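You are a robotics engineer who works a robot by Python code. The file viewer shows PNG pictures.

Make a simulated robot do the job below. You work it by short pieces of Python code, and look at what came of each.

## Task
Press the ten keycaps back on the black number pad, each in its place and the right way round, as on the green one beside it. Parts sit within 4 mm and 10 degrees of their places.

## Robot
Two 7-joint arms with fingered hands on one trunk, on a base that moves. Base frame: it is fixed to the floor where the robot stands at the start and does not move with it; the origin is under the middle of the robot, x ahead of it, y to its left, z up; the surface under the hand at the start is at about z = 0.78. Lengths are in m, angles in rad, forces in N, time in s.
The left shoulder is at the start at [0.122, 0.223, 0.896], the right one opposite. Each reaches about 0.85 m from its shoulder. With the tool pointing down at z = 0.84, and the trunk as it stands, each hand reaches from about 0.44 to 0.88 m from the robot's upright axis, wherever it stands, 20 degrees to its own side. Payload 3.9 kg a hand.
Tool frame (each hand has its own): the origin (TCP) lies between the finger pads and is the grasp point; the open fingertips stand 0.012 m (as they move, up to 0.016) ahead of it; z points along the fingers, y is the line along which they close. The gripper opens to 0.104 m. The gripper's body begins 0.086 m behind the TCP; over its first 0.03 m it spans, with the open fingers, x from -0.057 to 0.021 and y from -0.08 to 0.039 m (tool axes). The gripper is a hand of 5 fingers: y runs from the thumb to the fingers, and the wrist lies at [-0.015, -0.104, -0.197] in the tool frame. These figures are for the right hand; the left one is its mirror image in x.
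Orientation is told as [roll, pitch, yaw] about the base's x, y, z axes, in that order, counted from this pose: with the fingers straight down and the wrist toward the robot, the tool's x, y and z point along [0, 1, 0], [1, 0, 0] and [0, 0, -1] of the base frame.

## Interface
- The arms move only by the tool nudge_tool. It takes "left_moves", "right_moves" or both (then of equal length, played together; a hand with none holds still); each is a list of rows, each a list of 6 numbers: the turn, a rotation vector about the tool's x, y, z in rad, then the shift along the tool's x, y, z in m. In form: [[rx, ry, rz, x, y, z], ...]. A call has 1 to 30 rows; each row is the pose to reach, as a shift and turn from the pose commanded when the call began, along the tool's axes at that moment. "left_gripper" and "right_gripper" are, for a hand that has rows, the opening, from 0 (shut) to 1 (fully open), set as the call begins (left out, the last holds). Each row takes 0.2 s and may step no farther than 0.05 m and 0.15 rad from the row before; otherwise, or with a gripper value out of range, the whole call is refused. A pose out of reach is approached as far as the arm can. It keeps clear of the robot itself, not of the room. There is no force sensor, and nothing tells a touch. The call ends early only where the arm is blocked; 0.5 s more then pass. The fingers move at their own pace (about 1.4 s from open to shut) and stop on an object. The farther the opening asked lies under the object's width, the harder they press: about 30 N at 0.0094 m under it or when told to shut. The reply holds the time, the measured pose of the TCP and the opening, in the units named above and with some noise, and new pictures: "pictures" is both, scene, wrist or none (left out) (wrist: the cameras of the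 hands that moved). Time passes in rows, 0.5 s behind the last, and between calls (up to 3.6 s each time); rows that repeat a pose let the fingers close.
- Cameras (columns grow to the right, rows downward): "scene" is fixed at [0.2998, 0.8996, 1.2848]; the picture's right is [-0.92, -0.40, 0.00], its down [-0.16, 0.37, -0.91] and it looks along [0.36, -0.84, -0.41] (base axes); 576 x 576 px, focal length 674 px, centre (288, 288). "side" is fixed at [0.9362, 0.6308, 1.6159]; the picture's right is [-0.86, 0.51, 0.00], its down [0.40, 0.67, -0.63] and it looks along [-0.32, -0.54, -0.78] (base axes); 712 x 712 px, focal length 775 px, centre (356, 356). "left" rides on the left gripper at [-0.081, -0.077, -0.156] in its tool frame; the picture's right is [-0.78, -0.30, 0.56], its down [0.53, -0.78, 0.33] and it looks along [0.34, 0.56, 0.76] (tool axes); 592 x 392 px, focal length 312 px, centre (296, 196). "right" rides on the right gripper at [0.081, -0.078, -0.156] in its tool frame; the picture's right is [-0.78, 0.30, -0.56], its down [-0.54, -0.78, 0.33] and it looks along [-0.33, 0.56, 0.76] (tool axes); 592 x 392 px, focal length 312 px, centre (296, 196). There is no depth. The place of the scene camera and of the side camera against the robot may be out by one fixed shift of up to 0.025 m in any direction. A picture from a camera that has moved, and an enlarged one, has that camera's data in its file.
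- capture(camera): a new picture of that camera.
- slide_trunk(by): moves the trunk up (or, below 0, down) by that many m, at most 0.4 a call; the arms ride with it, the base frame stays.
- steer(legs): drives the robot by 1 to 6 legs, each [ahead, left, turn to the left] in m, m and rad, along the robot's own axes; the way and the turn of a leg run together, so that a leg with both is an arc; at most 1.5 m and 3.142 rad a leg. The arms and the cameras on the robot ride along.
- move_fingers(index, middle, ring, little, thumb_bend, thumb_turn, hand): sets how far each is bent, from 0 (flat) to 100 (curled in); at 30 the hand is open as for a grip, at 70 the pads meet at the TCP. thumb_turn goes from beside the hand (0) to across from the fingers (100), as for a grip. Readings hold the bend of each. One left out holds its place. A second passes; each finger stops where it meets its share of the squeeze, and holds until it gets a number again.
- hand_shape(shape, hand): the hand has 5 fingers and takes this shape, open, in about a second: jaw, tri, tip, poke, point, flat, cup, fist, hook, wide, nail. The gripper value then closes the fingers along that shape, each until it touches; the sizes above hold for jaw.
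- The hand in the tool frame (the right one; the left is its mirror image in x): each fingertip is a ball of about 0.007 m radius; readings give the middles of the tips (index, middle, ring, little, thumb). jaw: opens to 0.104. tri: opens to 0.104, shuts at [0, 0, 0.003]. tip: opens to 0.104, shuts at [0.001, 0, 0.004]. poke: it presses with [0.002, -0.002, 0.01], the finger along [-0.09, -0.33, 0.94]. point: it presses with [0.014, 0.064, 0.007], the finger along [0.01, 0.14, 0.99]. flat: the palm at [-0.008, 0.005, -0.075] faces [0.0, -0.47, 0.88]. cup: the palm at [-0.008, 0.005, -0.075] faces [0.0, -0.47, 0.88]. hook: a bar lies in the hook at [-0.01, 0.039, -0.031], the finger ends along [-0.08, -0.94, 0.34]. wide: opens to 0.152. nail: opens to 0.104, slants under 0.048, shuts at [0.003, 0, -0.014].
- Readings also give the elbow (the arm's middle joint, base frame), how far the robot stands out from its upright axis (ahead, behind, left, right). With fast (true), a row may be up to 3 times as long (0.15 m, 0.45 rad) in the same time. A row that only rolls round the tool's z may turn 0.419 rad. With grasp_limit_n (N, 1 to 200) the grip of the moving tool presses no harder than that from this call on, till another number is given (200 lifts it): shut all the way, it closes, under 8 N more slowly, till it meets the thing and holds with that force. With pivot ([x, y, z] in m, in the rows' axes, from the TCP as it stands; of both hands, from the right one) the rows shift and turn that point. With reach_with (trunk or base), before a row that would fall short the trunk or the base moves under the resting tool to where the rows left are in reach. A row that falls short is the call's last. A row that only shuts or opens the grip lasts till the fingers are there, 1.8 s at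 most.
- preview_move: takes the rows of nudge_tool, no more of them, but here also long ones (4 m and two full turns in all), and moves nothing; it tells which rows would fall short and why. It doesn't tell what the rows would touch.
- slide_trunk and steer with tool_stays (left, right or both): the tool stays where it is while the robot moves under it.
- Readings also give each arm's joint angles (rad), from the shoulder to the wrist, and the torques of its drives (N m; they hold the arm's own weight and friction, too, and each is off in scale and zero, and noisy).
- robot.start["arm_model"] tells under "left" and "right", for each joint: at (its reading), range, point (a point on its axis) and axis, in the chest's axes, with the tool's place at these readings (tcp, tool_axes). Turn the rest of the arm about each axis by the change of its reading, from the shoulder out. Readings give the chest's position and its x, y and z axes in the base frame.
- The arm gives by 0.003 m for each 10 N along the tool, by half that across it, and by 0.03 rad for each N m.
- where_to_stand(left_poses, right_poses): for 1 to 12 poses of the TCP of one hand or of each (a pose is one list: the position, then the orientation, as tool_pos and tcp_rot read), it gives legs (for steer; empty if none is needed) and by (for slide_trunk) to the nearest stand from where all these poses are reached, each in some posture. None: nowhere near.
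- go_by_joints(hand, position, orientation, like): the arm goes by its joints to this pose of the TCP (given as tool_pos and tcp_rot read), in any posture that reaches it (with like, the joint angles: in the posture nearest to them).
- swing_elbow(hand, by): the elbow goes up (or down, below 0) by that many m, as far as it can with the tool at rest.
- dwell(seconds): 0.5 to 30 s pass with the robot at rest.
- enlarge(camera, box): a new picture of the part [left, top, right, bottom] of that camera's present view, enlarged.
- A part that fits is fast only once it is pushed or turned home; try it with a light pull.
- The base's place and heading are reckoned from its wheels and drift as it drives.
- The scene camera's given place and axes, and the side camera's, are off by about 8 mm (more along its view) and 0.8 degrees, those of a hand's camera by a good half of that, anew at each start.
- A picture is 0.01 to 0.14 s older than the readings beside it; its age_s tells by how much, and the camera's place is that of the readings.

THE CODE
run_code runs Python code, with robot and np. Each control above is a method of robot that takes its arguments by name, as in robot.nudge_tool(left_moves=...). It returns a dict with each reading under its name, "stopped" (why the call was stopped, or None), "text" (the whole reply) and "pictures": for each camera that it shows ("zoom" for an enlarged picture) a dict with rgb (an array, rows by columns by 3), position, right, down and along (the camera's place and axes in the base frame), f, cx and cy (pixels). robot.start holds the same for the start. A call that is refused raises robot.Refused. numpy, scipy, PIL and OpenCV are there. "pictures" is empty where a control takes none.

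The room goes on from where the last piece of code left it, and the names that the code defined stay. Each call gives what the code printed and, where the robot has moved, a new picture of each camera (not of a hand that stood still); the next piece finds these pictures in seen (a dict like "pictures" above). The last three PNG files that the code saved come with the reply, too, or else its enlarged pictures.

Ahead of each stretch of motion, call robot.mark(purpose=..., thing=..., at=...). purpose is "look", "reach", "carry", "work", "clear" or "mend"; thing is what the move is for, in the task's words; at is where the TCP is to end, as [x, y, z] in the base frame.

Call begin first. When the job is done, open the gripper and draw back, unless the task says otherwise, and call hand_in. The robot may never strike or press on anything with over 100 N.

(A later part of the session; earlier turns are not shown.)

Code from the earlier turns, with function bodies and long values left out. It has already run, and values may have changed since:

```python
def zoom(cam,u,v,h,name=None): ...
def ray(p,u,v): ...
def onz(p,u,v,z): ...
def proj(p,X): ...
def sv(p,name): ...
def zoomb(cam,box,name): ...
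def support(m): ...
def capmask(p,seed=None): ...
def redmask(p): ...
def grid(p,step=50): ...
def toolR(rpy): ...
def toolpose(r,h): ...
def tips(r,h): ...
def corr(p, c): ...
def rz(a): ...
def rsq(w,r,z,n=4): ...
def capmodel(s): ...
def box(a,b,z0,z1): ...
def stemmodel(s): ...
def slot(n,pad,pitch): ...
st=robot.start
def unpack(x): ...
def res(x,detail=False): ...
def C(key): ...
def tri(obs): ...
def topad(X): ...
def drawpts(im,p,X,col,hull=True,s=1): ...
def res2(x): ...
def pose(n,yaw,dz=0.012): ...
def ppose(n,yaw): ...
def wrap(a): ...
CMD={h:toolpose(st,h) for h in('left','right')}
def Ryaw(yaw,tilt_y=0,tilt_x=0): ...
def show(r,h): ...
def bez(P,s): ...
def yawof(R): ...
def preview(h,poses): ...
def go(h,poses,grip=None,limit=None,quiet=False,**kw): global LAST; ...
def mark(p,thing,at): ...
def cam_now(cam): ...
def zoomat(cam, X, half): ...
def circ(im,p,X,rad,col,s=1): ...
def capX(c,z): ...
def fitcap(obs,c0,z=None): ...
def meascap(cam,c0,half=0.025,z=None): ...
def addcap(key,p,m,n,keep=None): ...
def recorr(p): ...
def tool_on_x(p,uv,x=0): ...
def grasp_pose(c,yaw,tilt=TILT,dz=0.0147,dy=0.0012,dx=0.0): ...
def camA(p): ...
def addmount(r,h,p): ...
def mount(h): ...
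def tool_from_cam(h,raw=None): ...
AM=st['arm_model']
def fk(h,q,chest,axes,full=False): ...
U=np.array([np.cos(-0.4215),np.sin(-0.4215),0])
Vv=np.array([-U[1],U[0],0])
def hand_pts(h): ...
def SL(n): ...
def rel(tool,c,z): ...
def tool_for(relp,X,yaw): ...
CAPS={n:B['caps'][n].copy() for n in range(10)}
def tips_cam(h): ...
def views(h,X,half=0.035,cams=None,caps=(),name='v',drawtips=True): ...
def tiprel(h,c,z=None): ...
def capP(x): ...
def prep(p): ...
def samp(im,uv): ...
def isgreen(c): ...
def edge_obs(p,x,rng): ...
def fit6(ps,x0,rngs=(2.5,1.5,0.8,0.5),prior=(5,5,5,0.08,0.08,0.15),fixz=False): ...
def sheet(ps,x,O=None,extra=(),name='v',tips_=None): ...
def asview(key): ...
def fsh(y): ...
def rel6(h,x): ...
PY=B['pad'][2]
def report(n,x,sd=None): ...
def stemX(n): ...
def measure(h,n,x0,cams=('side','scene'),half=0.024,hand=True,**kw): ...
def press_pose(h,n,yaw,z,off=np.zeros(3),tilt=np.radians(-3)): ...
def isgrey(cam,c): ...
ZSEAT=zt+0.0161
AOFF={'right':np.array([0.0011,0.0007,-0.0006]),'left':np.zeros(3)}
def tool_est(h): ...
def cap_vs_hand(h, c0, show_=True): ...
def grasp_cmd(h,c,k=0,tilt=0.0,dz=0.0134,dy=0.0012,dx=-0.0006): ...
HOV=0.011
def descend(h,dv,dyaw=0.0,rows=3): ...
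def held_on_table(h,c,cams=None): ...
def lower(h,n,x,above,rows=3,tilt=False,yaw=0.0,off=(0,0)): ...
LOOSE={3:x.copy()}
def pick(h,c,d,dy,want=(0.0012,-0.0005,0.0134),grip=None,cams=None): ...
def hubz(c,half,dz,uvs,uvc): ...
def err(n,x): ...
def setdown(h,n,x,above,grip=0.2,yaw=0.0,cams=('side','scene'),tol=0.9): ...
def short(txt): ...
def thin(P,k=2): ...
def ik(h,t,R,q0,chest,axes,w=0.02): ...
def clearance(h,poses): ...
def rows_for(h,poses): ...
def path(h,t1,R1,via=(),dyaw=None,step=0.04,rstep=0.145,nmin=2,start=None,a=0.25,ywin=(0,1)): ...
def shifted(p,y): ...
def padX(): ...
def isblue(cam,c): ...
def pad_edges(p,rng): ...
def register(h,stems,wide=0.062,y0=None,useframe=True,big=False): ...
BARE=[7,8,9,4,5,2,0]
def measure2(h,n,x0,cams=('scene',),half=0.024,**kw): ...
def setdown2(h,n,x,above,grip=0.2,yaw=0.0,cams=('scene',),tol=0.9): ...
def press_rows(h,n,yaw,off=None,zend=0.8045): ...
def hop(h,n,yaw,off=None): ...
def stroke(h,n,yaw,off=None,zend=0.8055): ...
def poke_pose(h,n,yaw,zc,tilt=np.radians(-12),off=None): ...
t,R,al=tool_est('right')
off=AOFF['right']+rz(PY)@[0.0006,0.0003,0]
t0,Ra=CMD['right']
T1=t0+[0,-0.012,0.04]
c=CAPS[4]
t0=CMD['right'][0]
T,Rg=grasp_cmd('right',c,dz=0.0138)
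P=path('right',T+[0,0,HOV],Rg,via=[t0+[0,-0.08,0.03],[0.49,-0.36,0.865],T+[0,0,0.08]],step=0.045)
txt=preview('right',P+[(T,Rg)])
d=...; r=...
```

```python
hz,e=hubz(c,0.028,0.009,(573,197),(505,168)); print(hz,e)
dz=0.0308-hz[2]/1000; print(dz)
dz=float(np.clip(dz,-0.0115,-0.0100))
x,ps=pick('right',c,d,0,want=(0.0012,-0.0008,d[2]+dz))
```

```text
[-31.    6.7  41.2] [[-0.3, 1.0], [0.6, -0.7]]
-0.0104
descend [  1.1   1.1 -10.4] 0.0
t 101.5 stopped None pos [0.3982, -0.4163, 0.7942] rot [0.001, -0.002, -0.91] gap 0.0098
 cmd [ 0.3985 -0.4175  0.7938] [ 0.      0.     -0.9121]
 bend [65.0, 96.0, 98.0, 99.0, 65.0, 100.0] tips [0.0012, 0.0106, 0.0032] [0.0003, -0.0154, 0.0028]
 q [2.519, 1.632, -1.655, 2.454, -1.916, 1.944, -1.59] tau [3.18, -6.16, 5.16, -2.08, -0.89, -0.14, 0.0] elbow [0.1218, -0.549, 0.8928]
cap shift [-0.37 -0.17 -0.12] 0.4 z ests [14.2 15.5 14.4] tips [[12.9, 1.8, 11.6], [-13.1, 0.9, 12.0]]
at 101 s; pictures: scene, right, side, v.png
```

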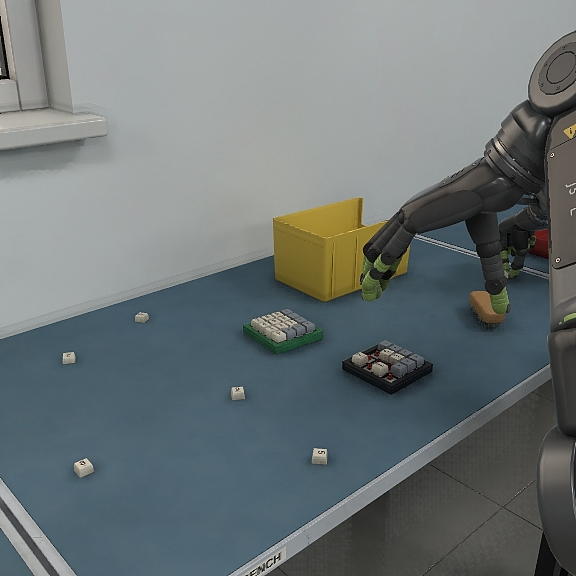

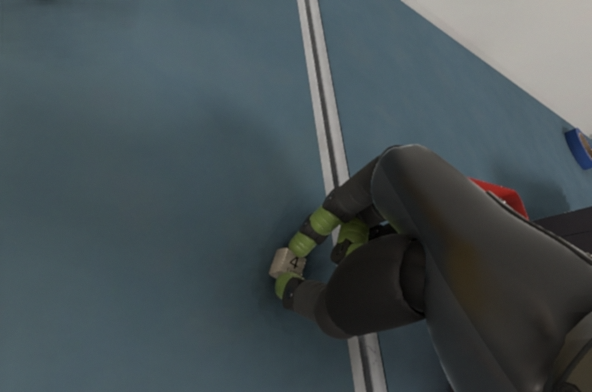

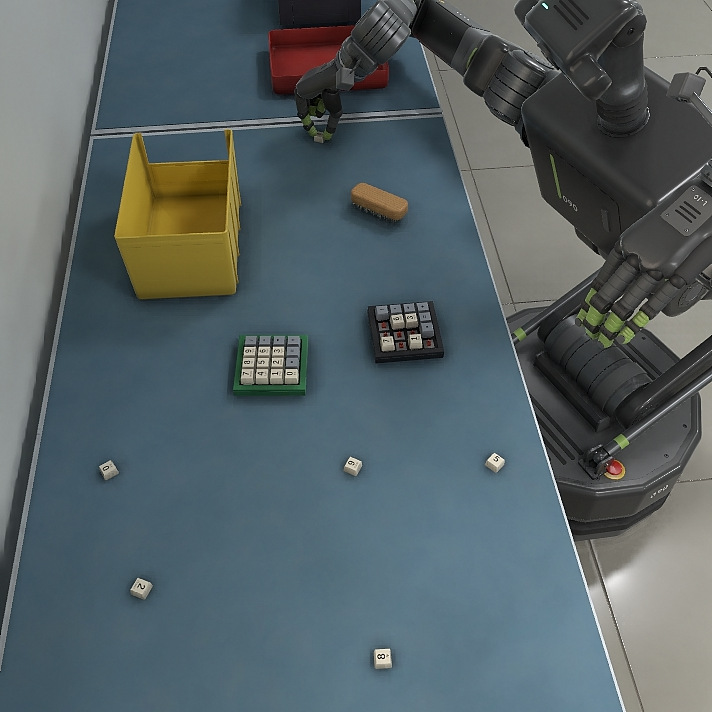

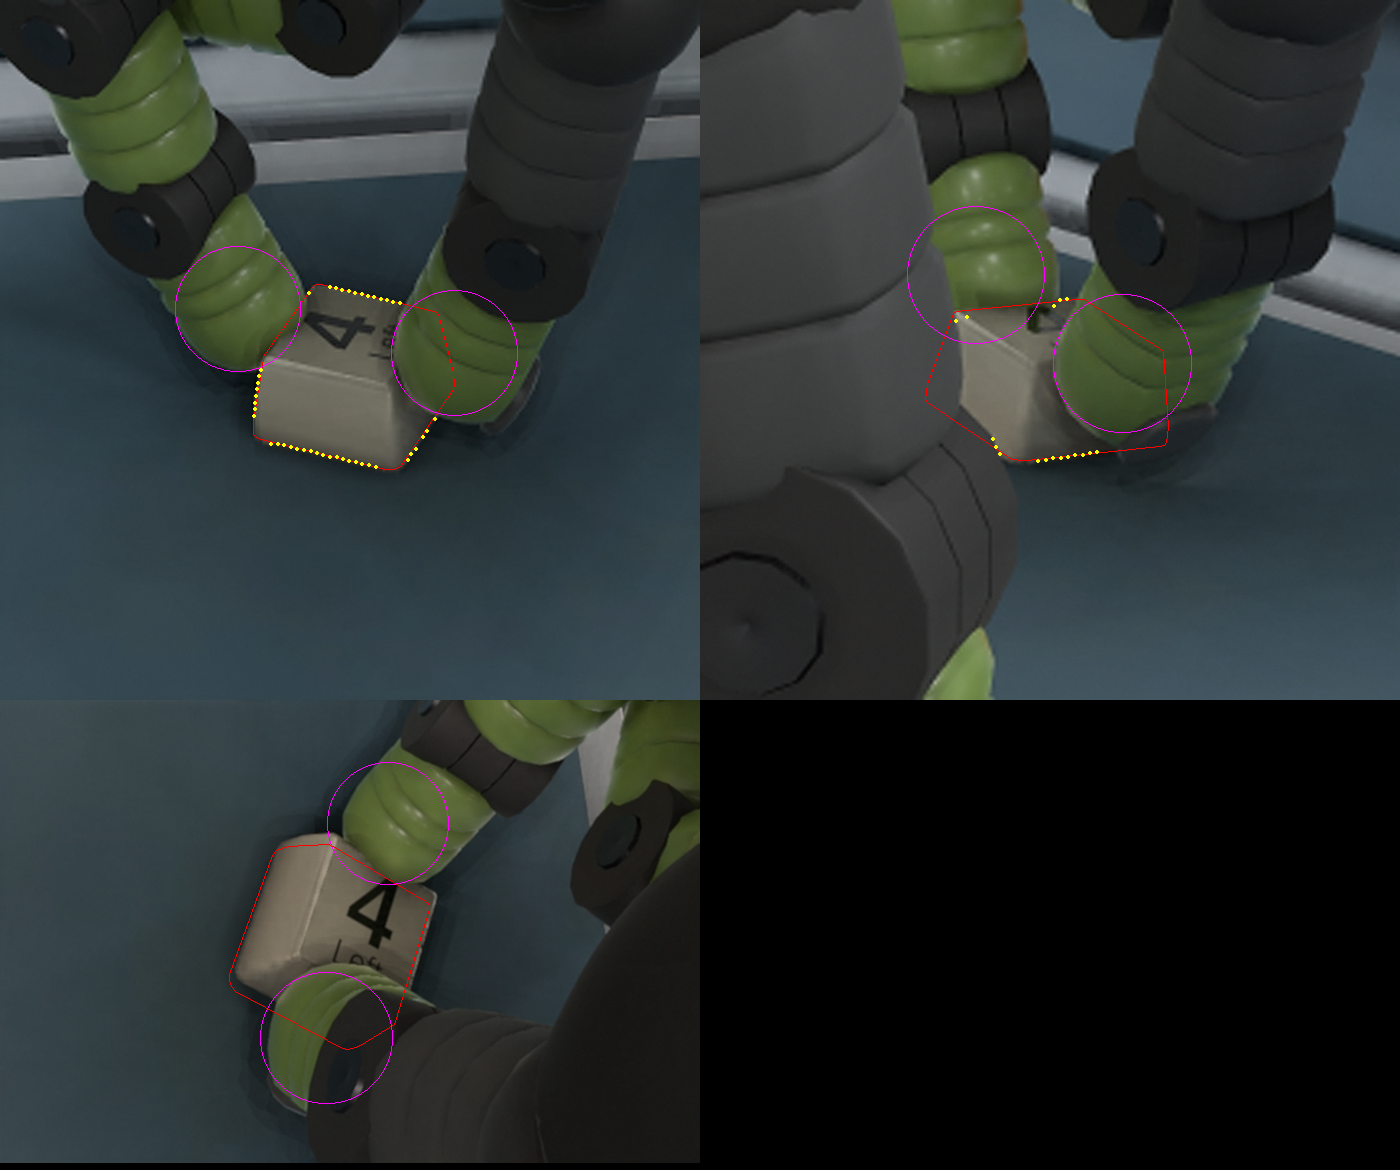

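```python
hz,e=hubz(c,0.026,0.008,(516,263),(440,231)); print(hz,e)
REL=rel6('right',x)
T,Rp=tool_for(REL,SL(4)+[0,0,ZSEAT+0.0145],PY); t0=CMD['right'][0]
P=path('right',T,Rp,via=[t0+[0,0,0.07],[0.50,-0.36,0.85],[0.52,-0.08,0.86],T+[0,0,0.06]],step=0.045)
txt=preview('right',P); print(len(P),clearance('right',P),short(txt))
if hz[2]<31.8 and 'every row' in txt and min(clearance('right',P).values())>0.02:
    mark('carry','keycap 4',T-[0,0,0.007])
    r=go('right',P)
    x,ps=measure('right',4,[*SL(4)[:2],ZSEAT+0.0135,0,0,PY],rngs=(3,2,1.2,0.8,0.5))
```

```text
[-24.7   8.5  31.3] [[-0.4, 1.3], [0.8, -0.8]]
17 {'bin': np.float64(0.08), 'brush': np.float64(0.033)} every row is in reach
t 105.9 stopped None pos [0.538, 0.0674, 0.8253] rot [-0.003, -0.003, -0.435] gap 0.0091
 cmd [0.5389 0.0664 0.8245] [ 0.      0.     -0.4345]
 bend [65.0, 97.0, 98.0, 99.0, 65.0, 100.0] tips [0.0016, 0.0117, 0.0051] [0.0003, -0.0154, 0.0028]
 q [2.515, 0.003, -1.712, 1.62, -1.634, 1.691, -1.161] tau [13.79, 3.01, 5.46, -2.96, -0.78, 0.17, 0.09] elbow [0.405, -0.2032, 1.0564]
cap 4: up 0.85 left 1.31 above seat 13.94 tilt [-1.8 -2. ] yaw 2.5 [0.21 0.17 0.18 1.43 1.43 1.44]
at 106 s; pictures: scene, right, side, v.png
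```

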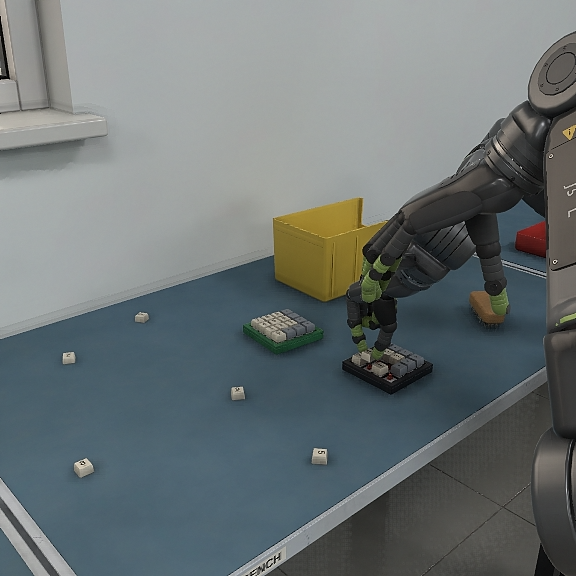

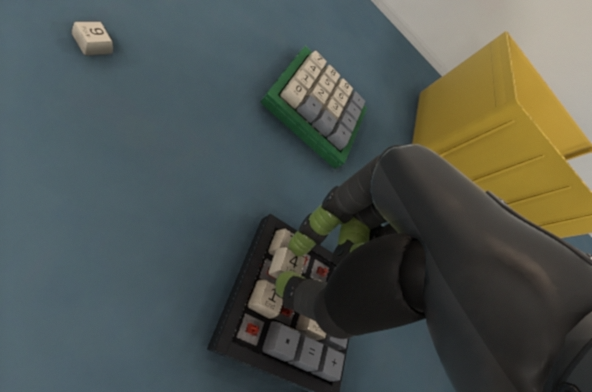

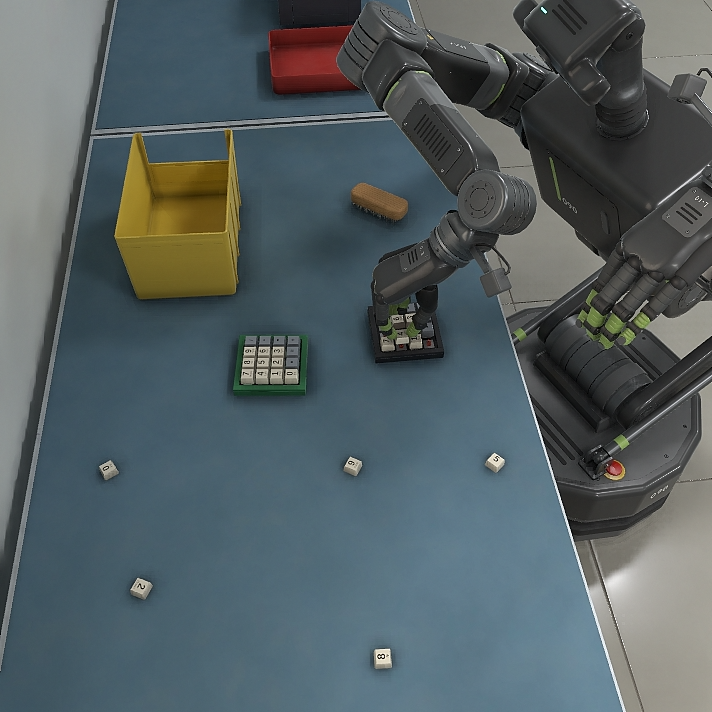

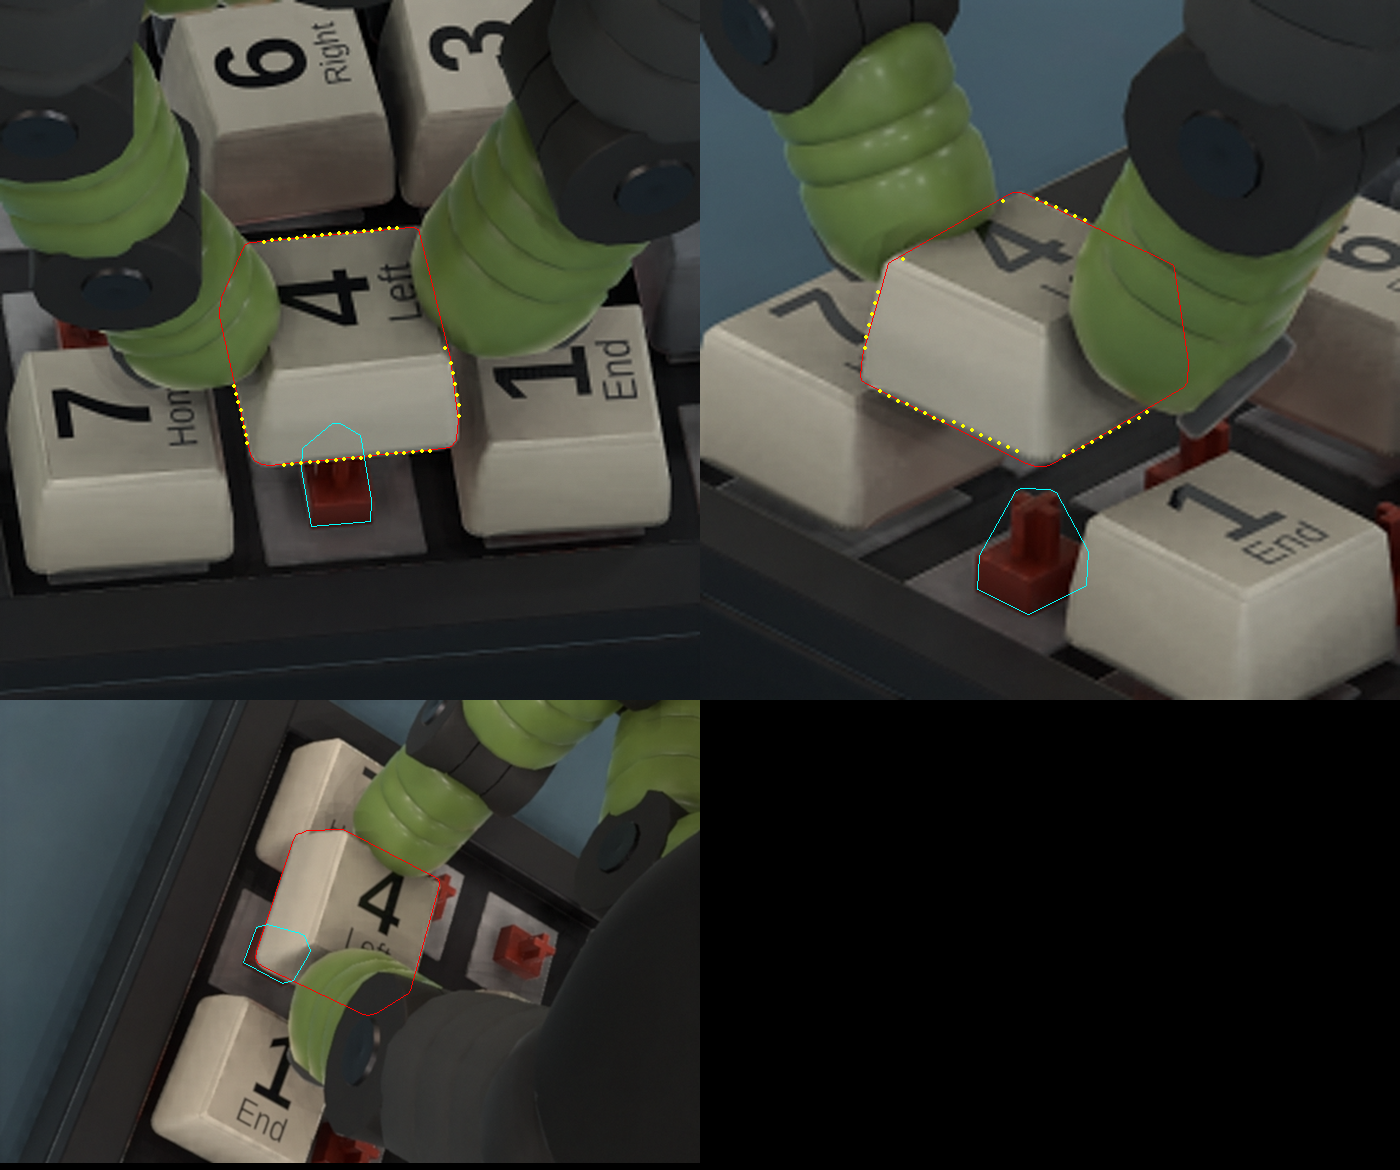

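```python
x,ps=setdown('right',4,x,0.0078,yaw=np.radians(0))
```

```text
cap 4: up 0.30 left 0.21 above seat 8.82 tilt [-2.1 -1.5] yaw 0.1 [0.19 0.18 0.18 1.18 1.28 1.16]
cap 4: up 0.13 left 0.16 above seat 1.11 tilt [-2.1 -1.4] yaw -0.2 [0.1  0.15 0.14 0.96 0.86 0.66]
at 108 s; pictures: scene, right, side, a1.png, v.png
```

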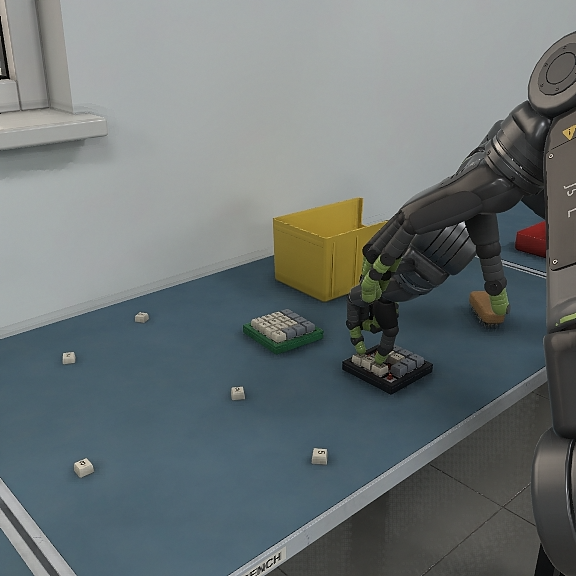

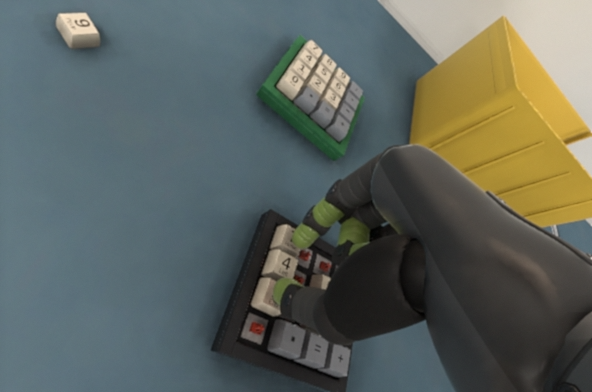

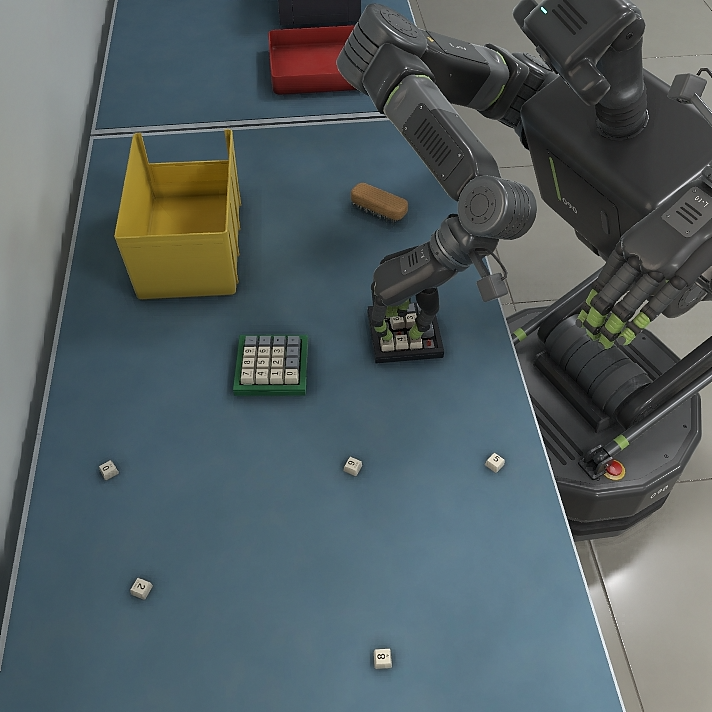

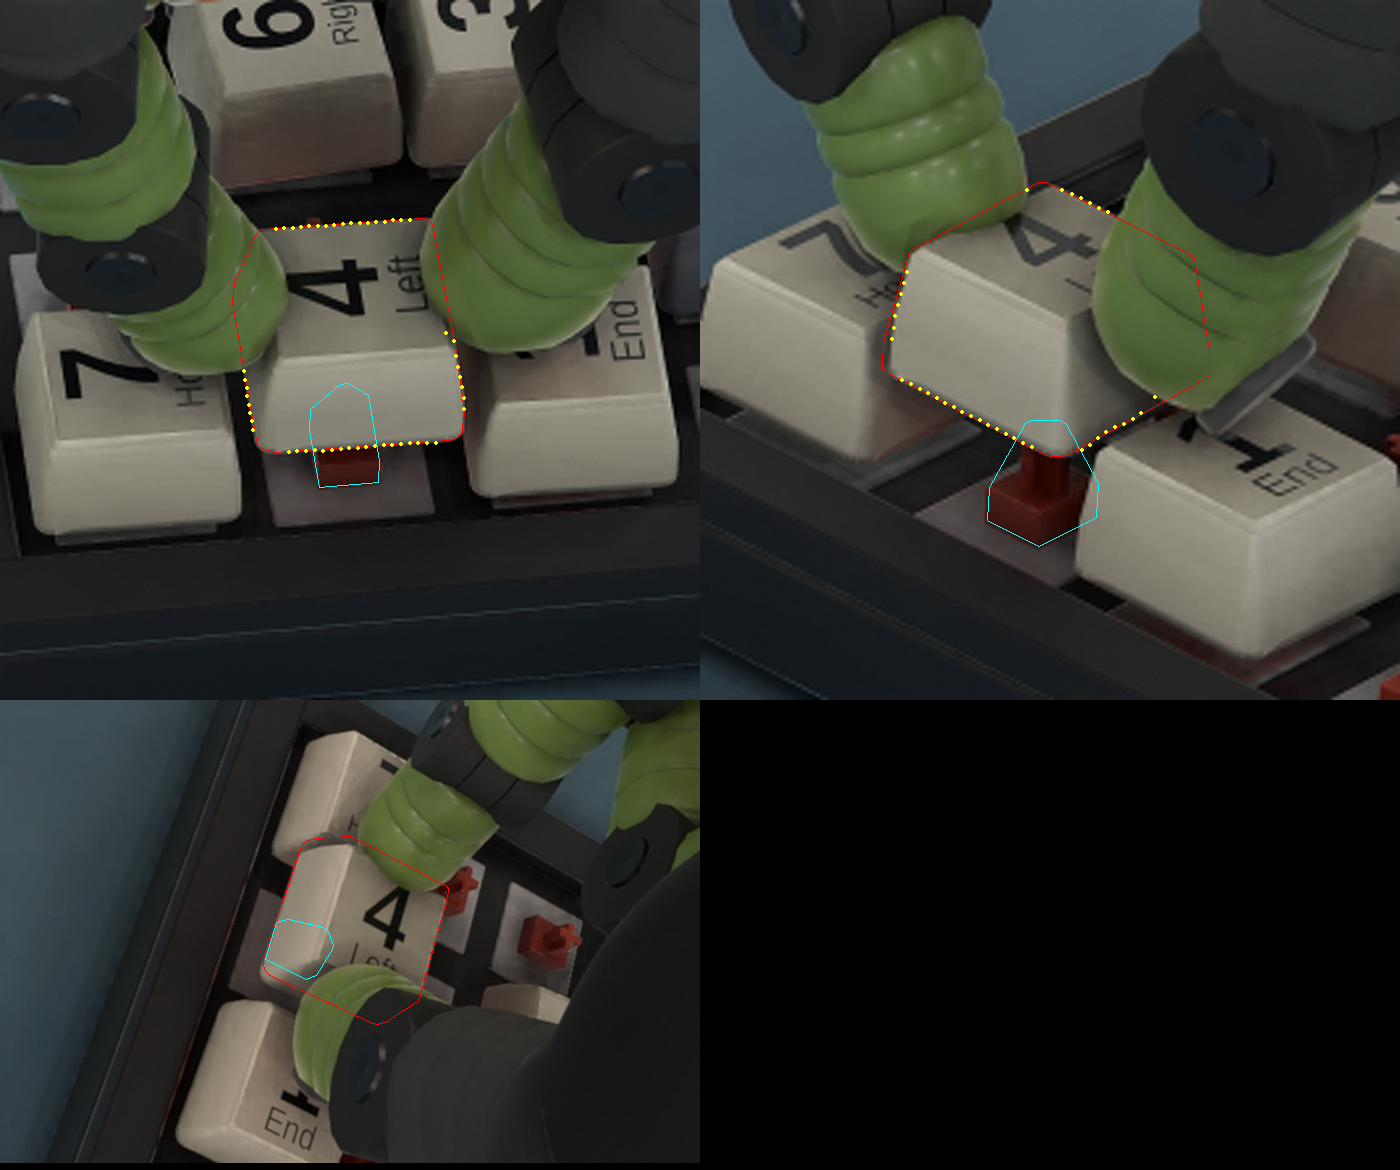

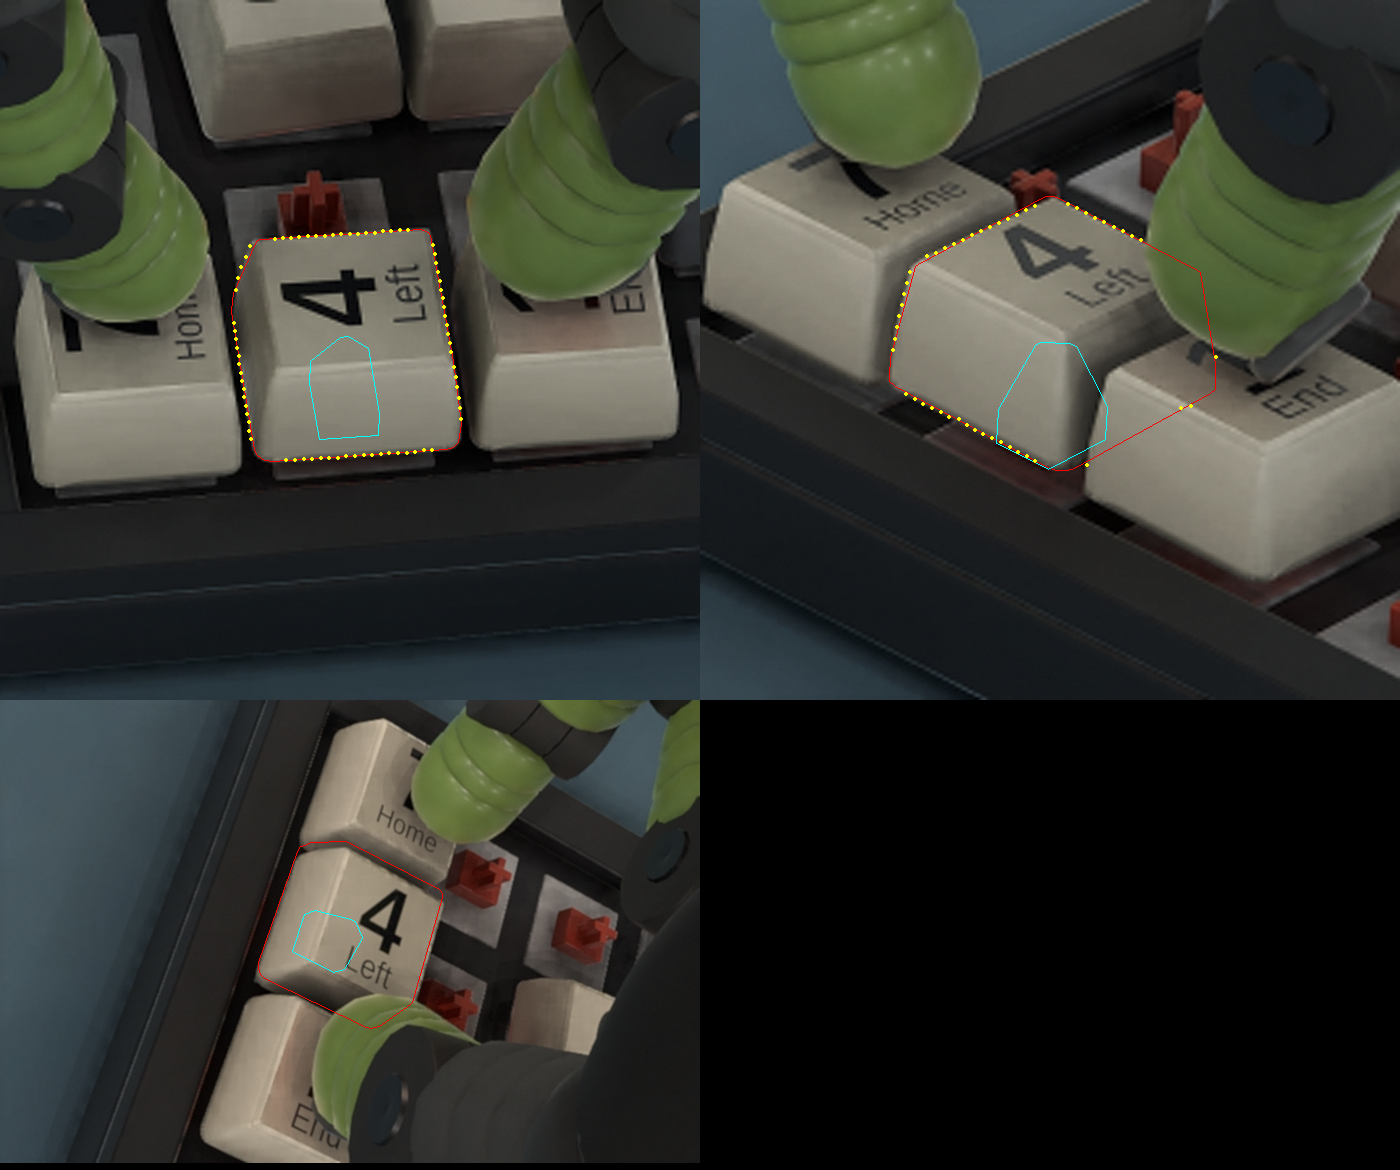

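```python
if 4 in BARE: BARE.remove(4)
def rod(a,t):
    K=np.array([[0,-a[2],a[1]],[a[2],0,-a[0]],[-a[1],a[0],0]]); return np.eye(3)+np.sin(t)*K+(1-np.cos(t))*K@K
MOD={h:dict(ax=np.array([np.array(a)/np.linalg.norm(a) for a in AM[h]['axis']]),pt=np.array(AM[h]['point']),at=np.array(AM[h]['at']),tcp=np.array(AM[h]['tcp']),R=camA({'right':AM[h]['tool_axes'][0],'down':AM[h]['tool_axes'][1],'along':AM[h]['tool_axes'][2]}),rg=np.array(AM[h]['range'])) for h in('left','right')}
def fkc(h,q):
    m=MOD[h]; Rr=np.eye(3); tt=np.zeros(3); Pp=[]; Aa=[]
    for i in range(7):
        Pp.append(Rr@m['pt'][i]+tt); Aa.append(Rr@m['ax'][i]); Q=rod(m['ax'][i],q[i]-m['at'][i]); tt=tt+Rr@(m['pt'][i]-Q@m['pt'][i]); Rr=Rr@Q
    t=Rr@m['tcp']+tt; Pp=np.array(Pp); Aa=np.array(Aa)
    return t,Rr@m['R'],np.vstack([np.cross(Aa,t-Pp).T,Aa.T]),Pp
def ikc(h,t,R,q,it=40):
    rg=MOD[h]['rg']; q=q.copy()
    for k in range(it):
        tt,RR,J,Pp=fkc(h,q); E=R@RR.T; w=0.5*np.array([E[2,1]-E[1,2],E[0,2]-E[2,0],E[1,0]-E[0,1]]); s=np.linalg.norm(w); w=w*(np.arctan2(s,(np.trace(E)-1)/2)/s if s>1e-9 else 1)
        e=np.r_[(t-tt)*3,w]; J=J*np.array([3,3,3,1,1,1])[:,None]
        Ji=J.T@np.linalg.inv(J@J.T+1e-3*np.eye(6)); g=np.exp(-(q-rg[:,0])/0.15)-np.exp(-(rg[:,1]-q)/0.15)
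        dq=Ji@e+(np.eye(7)-Ji@J)@g*(0.15 if k<it-6 else 0); q=q+dq*min(1,0.3/(np.abs(dq).max()+1e-9))
    return q,np.abs(e).max(),np.minimum(q-rg[:,0],rg[:,1]-q),Pp
A0=np.array(st['chest axes']).T; bx,by,bh=st['robot x, y, heading']; CH0=rz(-bh)@(np.array(st['chest position'])-[bx,by,0]); A0=rz(-bh)@A0
def chest(base,dz=0): return np.array([base[0],base[1],dz])+rz(base[2])@CH0,rz(base[2])@A0
QN={'left':np.array([2.45,0.6,-1.7,1.8,1.7,-1.6,1.4]),'right':np.array([2.45,0.6,-1.7,1.8,-1.7,1.6,-1.4])}
def margins(h,base,poses,dz=0):
    c_,A=chest(base,dz); out=[]
    for t,R in poses:
        q,e,m,Pp=ikc(h,A.T@(t-c_),A.T@R,QN[h]); out.append((m.min() if e<0.01 else -1,int(m.argmin())+1,q,Pp))
    return out
def gp(n,k,z=0.794): return np.r_[CAPS[n][:2],z],Ryaw(CAPS[n][2]+k*np.pi/2)
def pp(n,k,z=0.825): return np.r_[SL(n)[:2],z],Ryaw(PY+k*np.pi/2)
opts={'0':[gp(0,0),pp(0,0)],'9':[gp(9,0),pp(9,0)],'8':[gp(8,0),pp(8,0)],'2':[gp(2,-1),pp(2,-1)],'5a':[gp(5,-1),pp(5,-1)],'5b':[gp(5,1),pp(5,1)]}
import itertools,time
t_=time.time(); res_=[]
for u,v,hd in itertools.product((0.02,0.07,0.12),(0.1,0.2,0.3,0.4),(-50,-37,-24,-10)):
    base=(*(u*U+v*Vv)[:2],np.radians(hd)); row={k:[(round(m[0],2),m[1]) for m in margins('left',base,o)] for k,o in opts.items()}
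    sc_=min(min(min(a for a,_ in row[k]) for k in('0','9','8','2')),max(min(a for a,_ in row[k]) for k in('5a','5b')))
    res_.append((sc_,u,v,hd,row))
res_.sort(key=lambda r:-r[0])
for r_ in res_[:10]: print(r_[0],r_[1:4],{k:[(float(a),b) for a,b in v] for k,v in r_[4].items()})
print(time.time()-t_)
```

```text
0.01 (0.02, 0.2, -24) {'0': [(0.61, 4), (0.06, 4)], '9': [(0.42, 4), (0.28, 4)], '8': [(0.57, 1), (0.25, 4)], '2': [(0.54, 6), (0.39, 4)], '5a': [(-0.21, 7), (0.46, 4)], '5b': [(0.01, 4), (0.1, 7)]}
-0.01 (0.07, 0.2, -10) {'0': [(0.3, 2), (0.13, 4)], '9': [(0.43, 4), (0.35, 4)], '8': [(0.65, 1), (0.31, 4)], '2': [(0.55, 6), (0.44, 4)], '5a': [(-0.14, 1), (0.51, 4)], '5b': [(-0.01, 4), (0.11, 7)]}
-0.02 (0.07, 0.1, -10) {'0': [(0.48, 2), (-0.02, 4)], '9': [(0.56, 4), (0.19, 4)], '8': [(0.66, 1), (0.17, 4)], '2': [(0.4, 4), (0.4, 4)], '5a': [(-0.12, 7), (0.47, 4)], '5b': [(0.21, 4), (0.14, 1)]}
-0.05 (0.02, 0.1, -24) {'0': [(0.58, 4), (-0.05, 4)], '9': [(0.58, 4), (0.14, 4)], '8': [(0.56, 1), (0.12, 4)], '2': [(0.44, 4), (0.38, 4)], '5a': [(-0.21, 7), (0.45, 4)], '5b': [(0.25, 4), (0.12, 1)]}
-0.1 (0.02, 0.2, -37) {'0': [(0.68, 1), (-0.1, 4)], '9': [(0.31, 4), (0.09, 4)], '8': [(0.52, 1), (0.06, 4)], '2': [(0.47, 6), (0.22, 4)], '5a': [(-0.57, 7), (0.28, 4)], '5b': [(-0.02, 4), (-0.01, 7)]}
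-0.1 (0.07, 0.2, -24) {'0': [(0.69, 6), (-0.05, 4)], '9': [(0.25, 4), (0.16, 4)], '8': [(0.55, 1), (0.12, 4)], '2': [(0.47, 6), (0.23, 4)], '5a': [(-0.39, 7), (0.29, 4)], '5b': [(-0.1, 4), (0.01, 7)]}
-0.12 (0.02, 0.3, -24) {'0': [(0.38, 2), (0.29, 4)], '9': [(0.37, 4), (0.43, 1)], '8': [(0.45, 4), (0.43, 1)], '2': [(0.46, 6), (0.51, 4)], '5a': [(-0.2, 1), (0.58, 4)], '5b': [(-0.12, 4), (0.12, 7)]}
-0.13 (0.12, 0.2, -10) {'0': [(0.53, 2), (0.02, 4)], '9': [(0.26, 4), (0.23, 4)], '8': [(0.51, 4), (0.19, 4)], '2': [(0.49, 6), (0.28, 4)], '5a': [(-0.22, 1), (0.34, 4)], '5b': [(-0.13, 4), (0.01, 7)]}
-0.14 (0.12, 0.1, -10) {'0': [(0.71, 2), (-0.14, 4)], '9': [(0.4, 4), (0.04, 4)], '8': [(0.62, 1), (0.02, 4)], '2': [(0.58, 6), (0.23, 4)], '5a': [(-0.2, 7), (0.3, 4)], '5b': [(0.11, 4), (0.04, 7)]}
-0.18 (0.07, 0.1, -24) {'0': [(0.71, 1), (-0.18, 4)], '9': [(0.42, 4), (-0.01, 4)], '8': [(0.54, 1), (-0.02, 4)], '2': [(0.57, 6), (0.21, 4)], '5a': [(-0.33, 7), (0.28, 4)], '5b': [(0.16, 4), (0.02, 7)]}
13.620408535003662
at 108 s; pictures: none, as the robot has not moved
```

```python
def track(h,base,poses,q=None,dz=0):
    c_,A=chest(base,dz); q=QN[h].copy() if q is None else q; out=[]
    for i,(t,R) in enumerate(poses):
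        q,e,m,Pp=ikc(h,A.T@(t-c_),A.T@R,q,it=30 if i==0 else 14); out.append((m.min() if e<0.01 else -1,int(m.argmin())+1,q.copy(),Pp@A.T+c_))
    return out
def link(a,b,dyaw,n=8):
    y0=yawof(a[1]); dy=wrap(yawof(b[1])-y0-dyaw)+dyaw
    return [(a[0]*(1-s)+b[0]*s+[0,0,0.05*np.sin(np.pi*s)],Ryaw(y0+dy*s)) for s in np.linspace(0,1,n)]
for u,v,hd in ((0,0,0),(0,0.15,-10),(0.0,0.2,-24),(0.0,0.25,-24),(0.0,0.3,-24),(0.03,0.25,-15),(0.03,0.3,-15),(-0.02,0.25,-24)):
    base=(*(u*U+v*Vv)[:2],np.radians(hd)); s=''
    for nm,n,k,dy_ in (('5a',5,-1,220),('5b',5,1,-139),('5c',5,0,-139),('2',2,-1,152),('0',0,0,29),('8',8,0,-3),('9',9,0,-32)):
        pre=link(pp(n,0),pp(n,k),k*np.pi/2,4)
        o=track('left',base,pre+link(pp(n,k),gp(n,k),np.radians(dy_)))[len(pre):]
        s+=f" {nm}:{o[0][0]:.2f}/{o[0][1]},{min(a[0] for a in o):.2f},{o[-1][0]:.2f}/{o[-1][1]}"
    print((u,v,hd),s)
```

```text
(0, 0, 0)  5a:0.52/6,0.13,0.13/6 5b:0.22/6,0.22,0.72/1 5c:0.45/4,-0.00,-0.00/6 2:0.54/6,-1.00,-1.00/4 0:0.33/4,-1.00,-1.00/2 8:0.52/4,0.43,0.43/4 9:0.52/4,0.52,0.80/6
(0, 0.15, -10)  5a:0.72/6,-0.05,-0.05/7 5b:0.20/6,0.15,0.28/4 5c:0.38/4,0.12,0.12/6 2:0.67/4,-1.00,-1.00/4 0:0.24/4,-1.00,-1.00/4 8:0.45/4,0.44,0.78/1 9:0.47/4,0.47,0.75/4
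(0.0, 0.2, -24)  5a:0.53/4,-0.19,-0.19/7 5b:0.14/7,-0.03,0.06/4 5c:0.25/4,0.18,0.21/6 2:0.47/4,0.45,0.45/4 0:0.11/4,0.11,0.23/4 8:0.30/4,0.27,0.66/1 9:0.34/4,0.33,0.49/4
(0.0, 0.25, -24)  5a:0.58/4,-0.16,-0.16/1 5b:0.15/7,-0.06,-0.01/4 5c:0.35/4,0.23,0.29/6 2:0.51/4,0.50,0.50/6 0:0.21/4,0.06,0.06/4 8:0.40/4,0.31,0.63/4 9:0.45/4,0.40,0.46/4
(0.0, 0.3, -24)  5a:0.65/4,-0.16,-0.16/1 5b:0.15/2,-0.06,-0.06/4 5c:0.44/1,0.29,0.36/6 2:0.58/4,0.46,0.46/6 0:0.33/4,-1.00,-1.00/4 8:0.46/1,0.33,0.52/4 9:0.46/1,0.43,0.44/4
(0.03, 0.25, -15)  5a:0.63/4,-0.14,-0.14/1 5b:0.14/2,-0.04,-0.01/4 5c:0.41/4,0.26,0.28/6 2:0.56/4,0.39,0.39/4 0:0.27/4,-1.00,-1.00/2 8:0.46/4,0.34,0.61/4 9:0.46/1,0.43,0.47/4
(0.03, 0.3, -15)  5a:0.65/2,-0.14,-0.14/1 5b:0.00/2,-0.04,-0.04/4 5c:0.42/2,0.33,0.34/6 2:0.64/4,0.35,0.35/4 0:0.39/4,-1.00,-1.00/2 8:0.43/2,0.36,0.51/4 9:0.37/2,0.37,0.47/4
(-0.02, 0.25, -24)  5a:0.65/4,-0.14,-0.14/7 5b:0.19/7,0.00,0.05/4 5c:0.40/4,0.28,0.28/6 2:0.58/4,-1.00,-1.00/4 0:0.26/4,-1.00,-1.00/4 8:0.46/4,0.37,0.66/1 9:0.48/1,0.47,0.53/4
at 108 s; pictures: none, as the robot has not moved
```

```python
for u,v,hd in ((0.035,0.27,-24),(0.035,0.30,-24),(0.05,0.30,-24),(0.05,0.33,-24),(0.03,0.30,-30),(0.03,0.33,-32),(0.06,0.30,-20),(0.06,0.33,-20),(0.05,0.36,-28)):
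    base=(*(u*U+v*Vv)[:2],np.radians(hd)); s=''
    for nm,n,k,dy_ in (('5c',5,0,-139),('2',2,-1,152),('0',0,0,29),('8',8,0,-3),('9',9,0,-32)):
        pre=link(pp(n,0),pp(n,k),k*np.pi/2,4)
        o=track('left',base,pre+link(pp(n,k),gp(n,k),np.radians(dy_)))[len(pre):]
        s+=f" {nm}:{o[0][0]:.2f}/{o[0][1]},{min(a[0] for a in o):.2f},{o[-1][0]:.2f}/{o[-1][1]}"
    m=margins('right',base,[poke_pose('right',n,PY+np.radians(45),0.81) for n in(0,9)])
    print((u,v,hd),s,'R',[(round(a[0],2),a[1]) for a in m])
base=(*(0.04*U+0.31*Vv)[:2],np.radians(-26)); print(base)
o=track('left',base,link(pp(5,0),gp(5,0),np.radians(-139),12))
for a in o: print(a[2].round(2),a[3][3].round(3),a[3][5].round(3))
L=[[*gp(n,k)[0],0,0,float(wrap(CAPS[n][2]+k*np.pi/2))] for n,k in((0,0),(2,-1),(5,0),(8,0),(9,0))]+[[*pp(n,k)[0],0,0,float(wrap(PY+k*np.pi/2))] for n,k in((0,0),(2,-1),(5,0),(8,0),(9,0))]
print(robot.where_to_stand(left_poses=[[float(v) for v in p_] for p_ in L])['text'])
```

```text
(0.035, 0.27, -24)  5c:0.31/4,0.15,0.30/4 2:0.42/4,0.39,0.39/6 0:0.18/4,0.18,0.56/2 8:0.36/4,0.21,0.47/4 9:0.41/4,0.30,0.32/4 R [(np.float64(-0.02), 4), (np.float64(0.09), 4)]
(0.035, 0.3, -24)  5c:0.39/4,0.19,0.30/4 2:0.47/4,0.37,0.37/6 0:0.26/4,0.26,0.48/2 8:0.43/1,0.22,0.41/4 9:0.43/1,0.31,0.32/4 R [(np.float64(-0.07), 4), (np.float64(0.06), 4)]
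(0.05, 0.3, -24)  5c:0.36/4,0.15,0.25/4 2:0.42/4,0.34,0.34/6 0:0.23/4,0.23,0.55/2 8:0.40/4,0.18,0.36/4 9:0.41/1,0.26,0.26/4 R [(np.float64(-0.11), 4), (np.float64(0.02), 4)]
(0.05, 0.33, -24)  5c:0.40/1,0.18,0.25/4 2:0.48/4,0.33,0.33/6 0:0.32/4,0.32,0.46/2 8:0.41/1,0.18,0.30/4 9:0.41/1,0.27,0.27/4 R [(np.float64(-0.15), 4), (np.float64(0.0), 4)]
(0.03, 0.3, -30)  5c:0.31/4,0.13,0.24/4 2:0.39/4,0.33,0.33/6 0:0.19/4,0.19,0.66/6 8:0.36/4,0.17,0.38/4 9:0.41/4,0.24,0.25/4 R [(np.float64(0.03), 4), (np.float64(0.16), 4)]
(0.03, 0.33, -32)  5c:0.37/4,0.13,0.21/4 2:0.41/4,0.31,0.31/6 0:0.25/4,0.25,0.65/6 8:0.40/6,0.15,0.31/4 9:0.40/1,0.23,0.23/4 R [(np.float64(0.02), 4), (np.float64(0.18), 4)]
(0.06, 0.3, -20)  5c:0.40/4,0.17,0.27/4 2:0.45/4,0.35,0.35/6 0:0.27/4,0.27,0.43/2 8:0.42/1,0.20,0.36/4 9:0.42/1,0.28,0.29/4 R [(np.float64(-0.19), 4), (np.float64(-0.07), 4)]
(0.06, 0.33, -20)  5c:0.40/2,0.21,0.28/4 2:0.51/4,0.35,0.35/6 0:0.35/4,0.34,0.34/2 8:0.41/2,0.20,0.31/4 9:0.35/2,0.29,0.29/4 R [(np.float64(-0.22), 4), (np.float64(-0.08), 4)]
(0.05, 0.36, -28)  5c:0.38/1,0.17,0.21/4 2:0.47/4,0.30,0.30/6 0:0.35/1,0.35,0.53/2 8:0.40/1,0.13,0.22/4 9:0.40/1,0.23,0.23/4 R [(np.float64(-0.12), 4), (np.float64(0.05), 4)]
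(np.float64(0.16332923534554955), np.float64(0.2665024594284977), np.float64(-0.4537856055185257))
[ 2.58  0.18 -1.59  2.13  1.52 -1.59  1.98] [0.633 0.331 1.08 ] [0.439 0.106 1.022]
[ 2.56  0.32 -1.53  2.23  1.5  -1.52  1.76] [0.65  0.373 1.069] [0.454 0.145 1.034]
[ 2.51  0.46 -1.46  2.3   1.51 -1.44  1.5 ] [0.664 0.415 1.052] [0.473 0.18  1.044]
[ 2.46  0.59 -1.38  2.34  1.57 -1.36  1.22] [0.672 0.455 1.03 ] [0.494 0.21  1.052]
[ 2.39  0.71 -1.31  2.36  1.67 -1.29  0.91] [0.675 0.49  1.006] [0.517 0.236 1.056]
[ 2.32  0.81 -1.25  2.35  1.8  -1.24  0.59] [0.674 0.519 0.982] [0.541 0.257 1.058]
[ 2.24  0.89 -1.19  2.33  1.95 -1.23  0.26] [0.671 0.54  0.96 ] [0.564 0.273 1.055]
[ 2.16  0.95 -1.15  2.31  2.08 -1.26 -0.05] [0.668 0.555 0.941] [0.586 0.283 1.048]
[ 2.08  0.98 -1.12  2.29  2.2  -1.31 -0.33] [0.665 0.565 0.925] [0.605 0.29  1.037]
[ 2.01  1.   -1.1   2.27  2.28 -1.4  -0.59] [0.663 0.57  0.91 ] [0.62  0.293 1.024]
[ 1.94  1.02 -1.09  2.26  2.34 -1.49 -0.82] [0.662 0.573 0.898] [0.631 0.293 1.008]
[ 1.89  1.02 -1.1   2.26  2.37 -1.59 -1.03] [0.661 0.575 0.889] [0.637 0.291 0.991]
legs: [[0.3, 0.075, 0.0], [0.0, 0.0, -0.524]]
by: 0.3
at 108 s; pictures: scene, side
```

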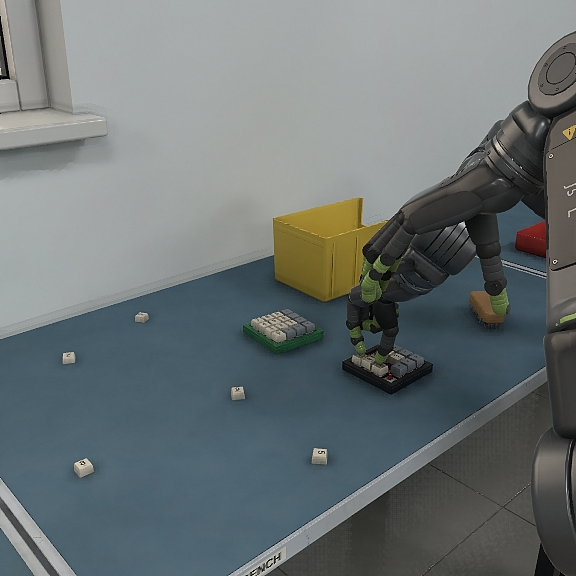

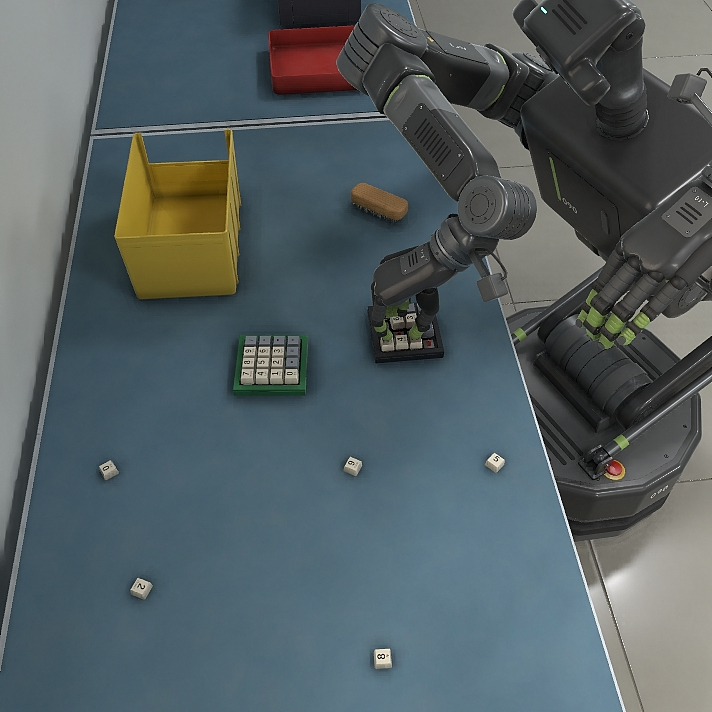

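```python
t0,Ra=CMD['right']
yw=PY+np.radians(8)
mark('work','keycap 4',poke_pose('right',4,yw,0.8055)[0])
Th,Rh=poke_pose('right',4,yw,0.830)
P=[(t0+[0,0,0.005],Ra)]+path('right',Th,Rh,via=[t0+[0,0,0.012]],step=0.02,start=(t0+[0,0,0.005],Ra),rstep=0.11)
print(short(preview('right',P+stroke('right',4,yw))))
r=go('right',P,quiet=True)
r=robot.hand_shape(shape='poke',hand='right'); LAST=r
r=go('right',[poke_pose('right',4,yw,0.8265),poke_pose('right',4,yw,0.8225)])
t,R,al=tool_est('right'); e_=(t+R@r['right_fingertips'][0]-SL(4))@rz(PY)*1000; print(e_)
ps=[zoomat(cam,SL(4)+[0,0,0.812],0.028) for cam in('side','scene')]
sheet(ps,LOOSE[4],tips_=[t+R@r['right_fingertips'][0]])
```

```text
every row is in reach
t 112.0 stopped None pos [0.5336, 0.0655, 0.8256] rot [-0.002, -0.206, -0.29] gap 0.0001
 cmd [0.5338 0.0646 0.8251] [ 0.     -0.2094 -0.2879]
 bend [71.0, 93.0, 95.0, 96.0, 100.0, 100.0] tips [0.002, 0.0013, 0.0031] [0.0058, -0.0034, -0.0413]
 q [2.567, 0.005, -1.758, 1.799, -1.801, 1.658, -1.112] tau [12.47, 2.87, 5.29, -2.8, -1.01, 0.23, 0.12] elbow [0.3995, -0.2055, 1.0736]
[  0.2805  -0.4898 823.0225]
at 112 s; pictures: scene, right, side, v.png
```

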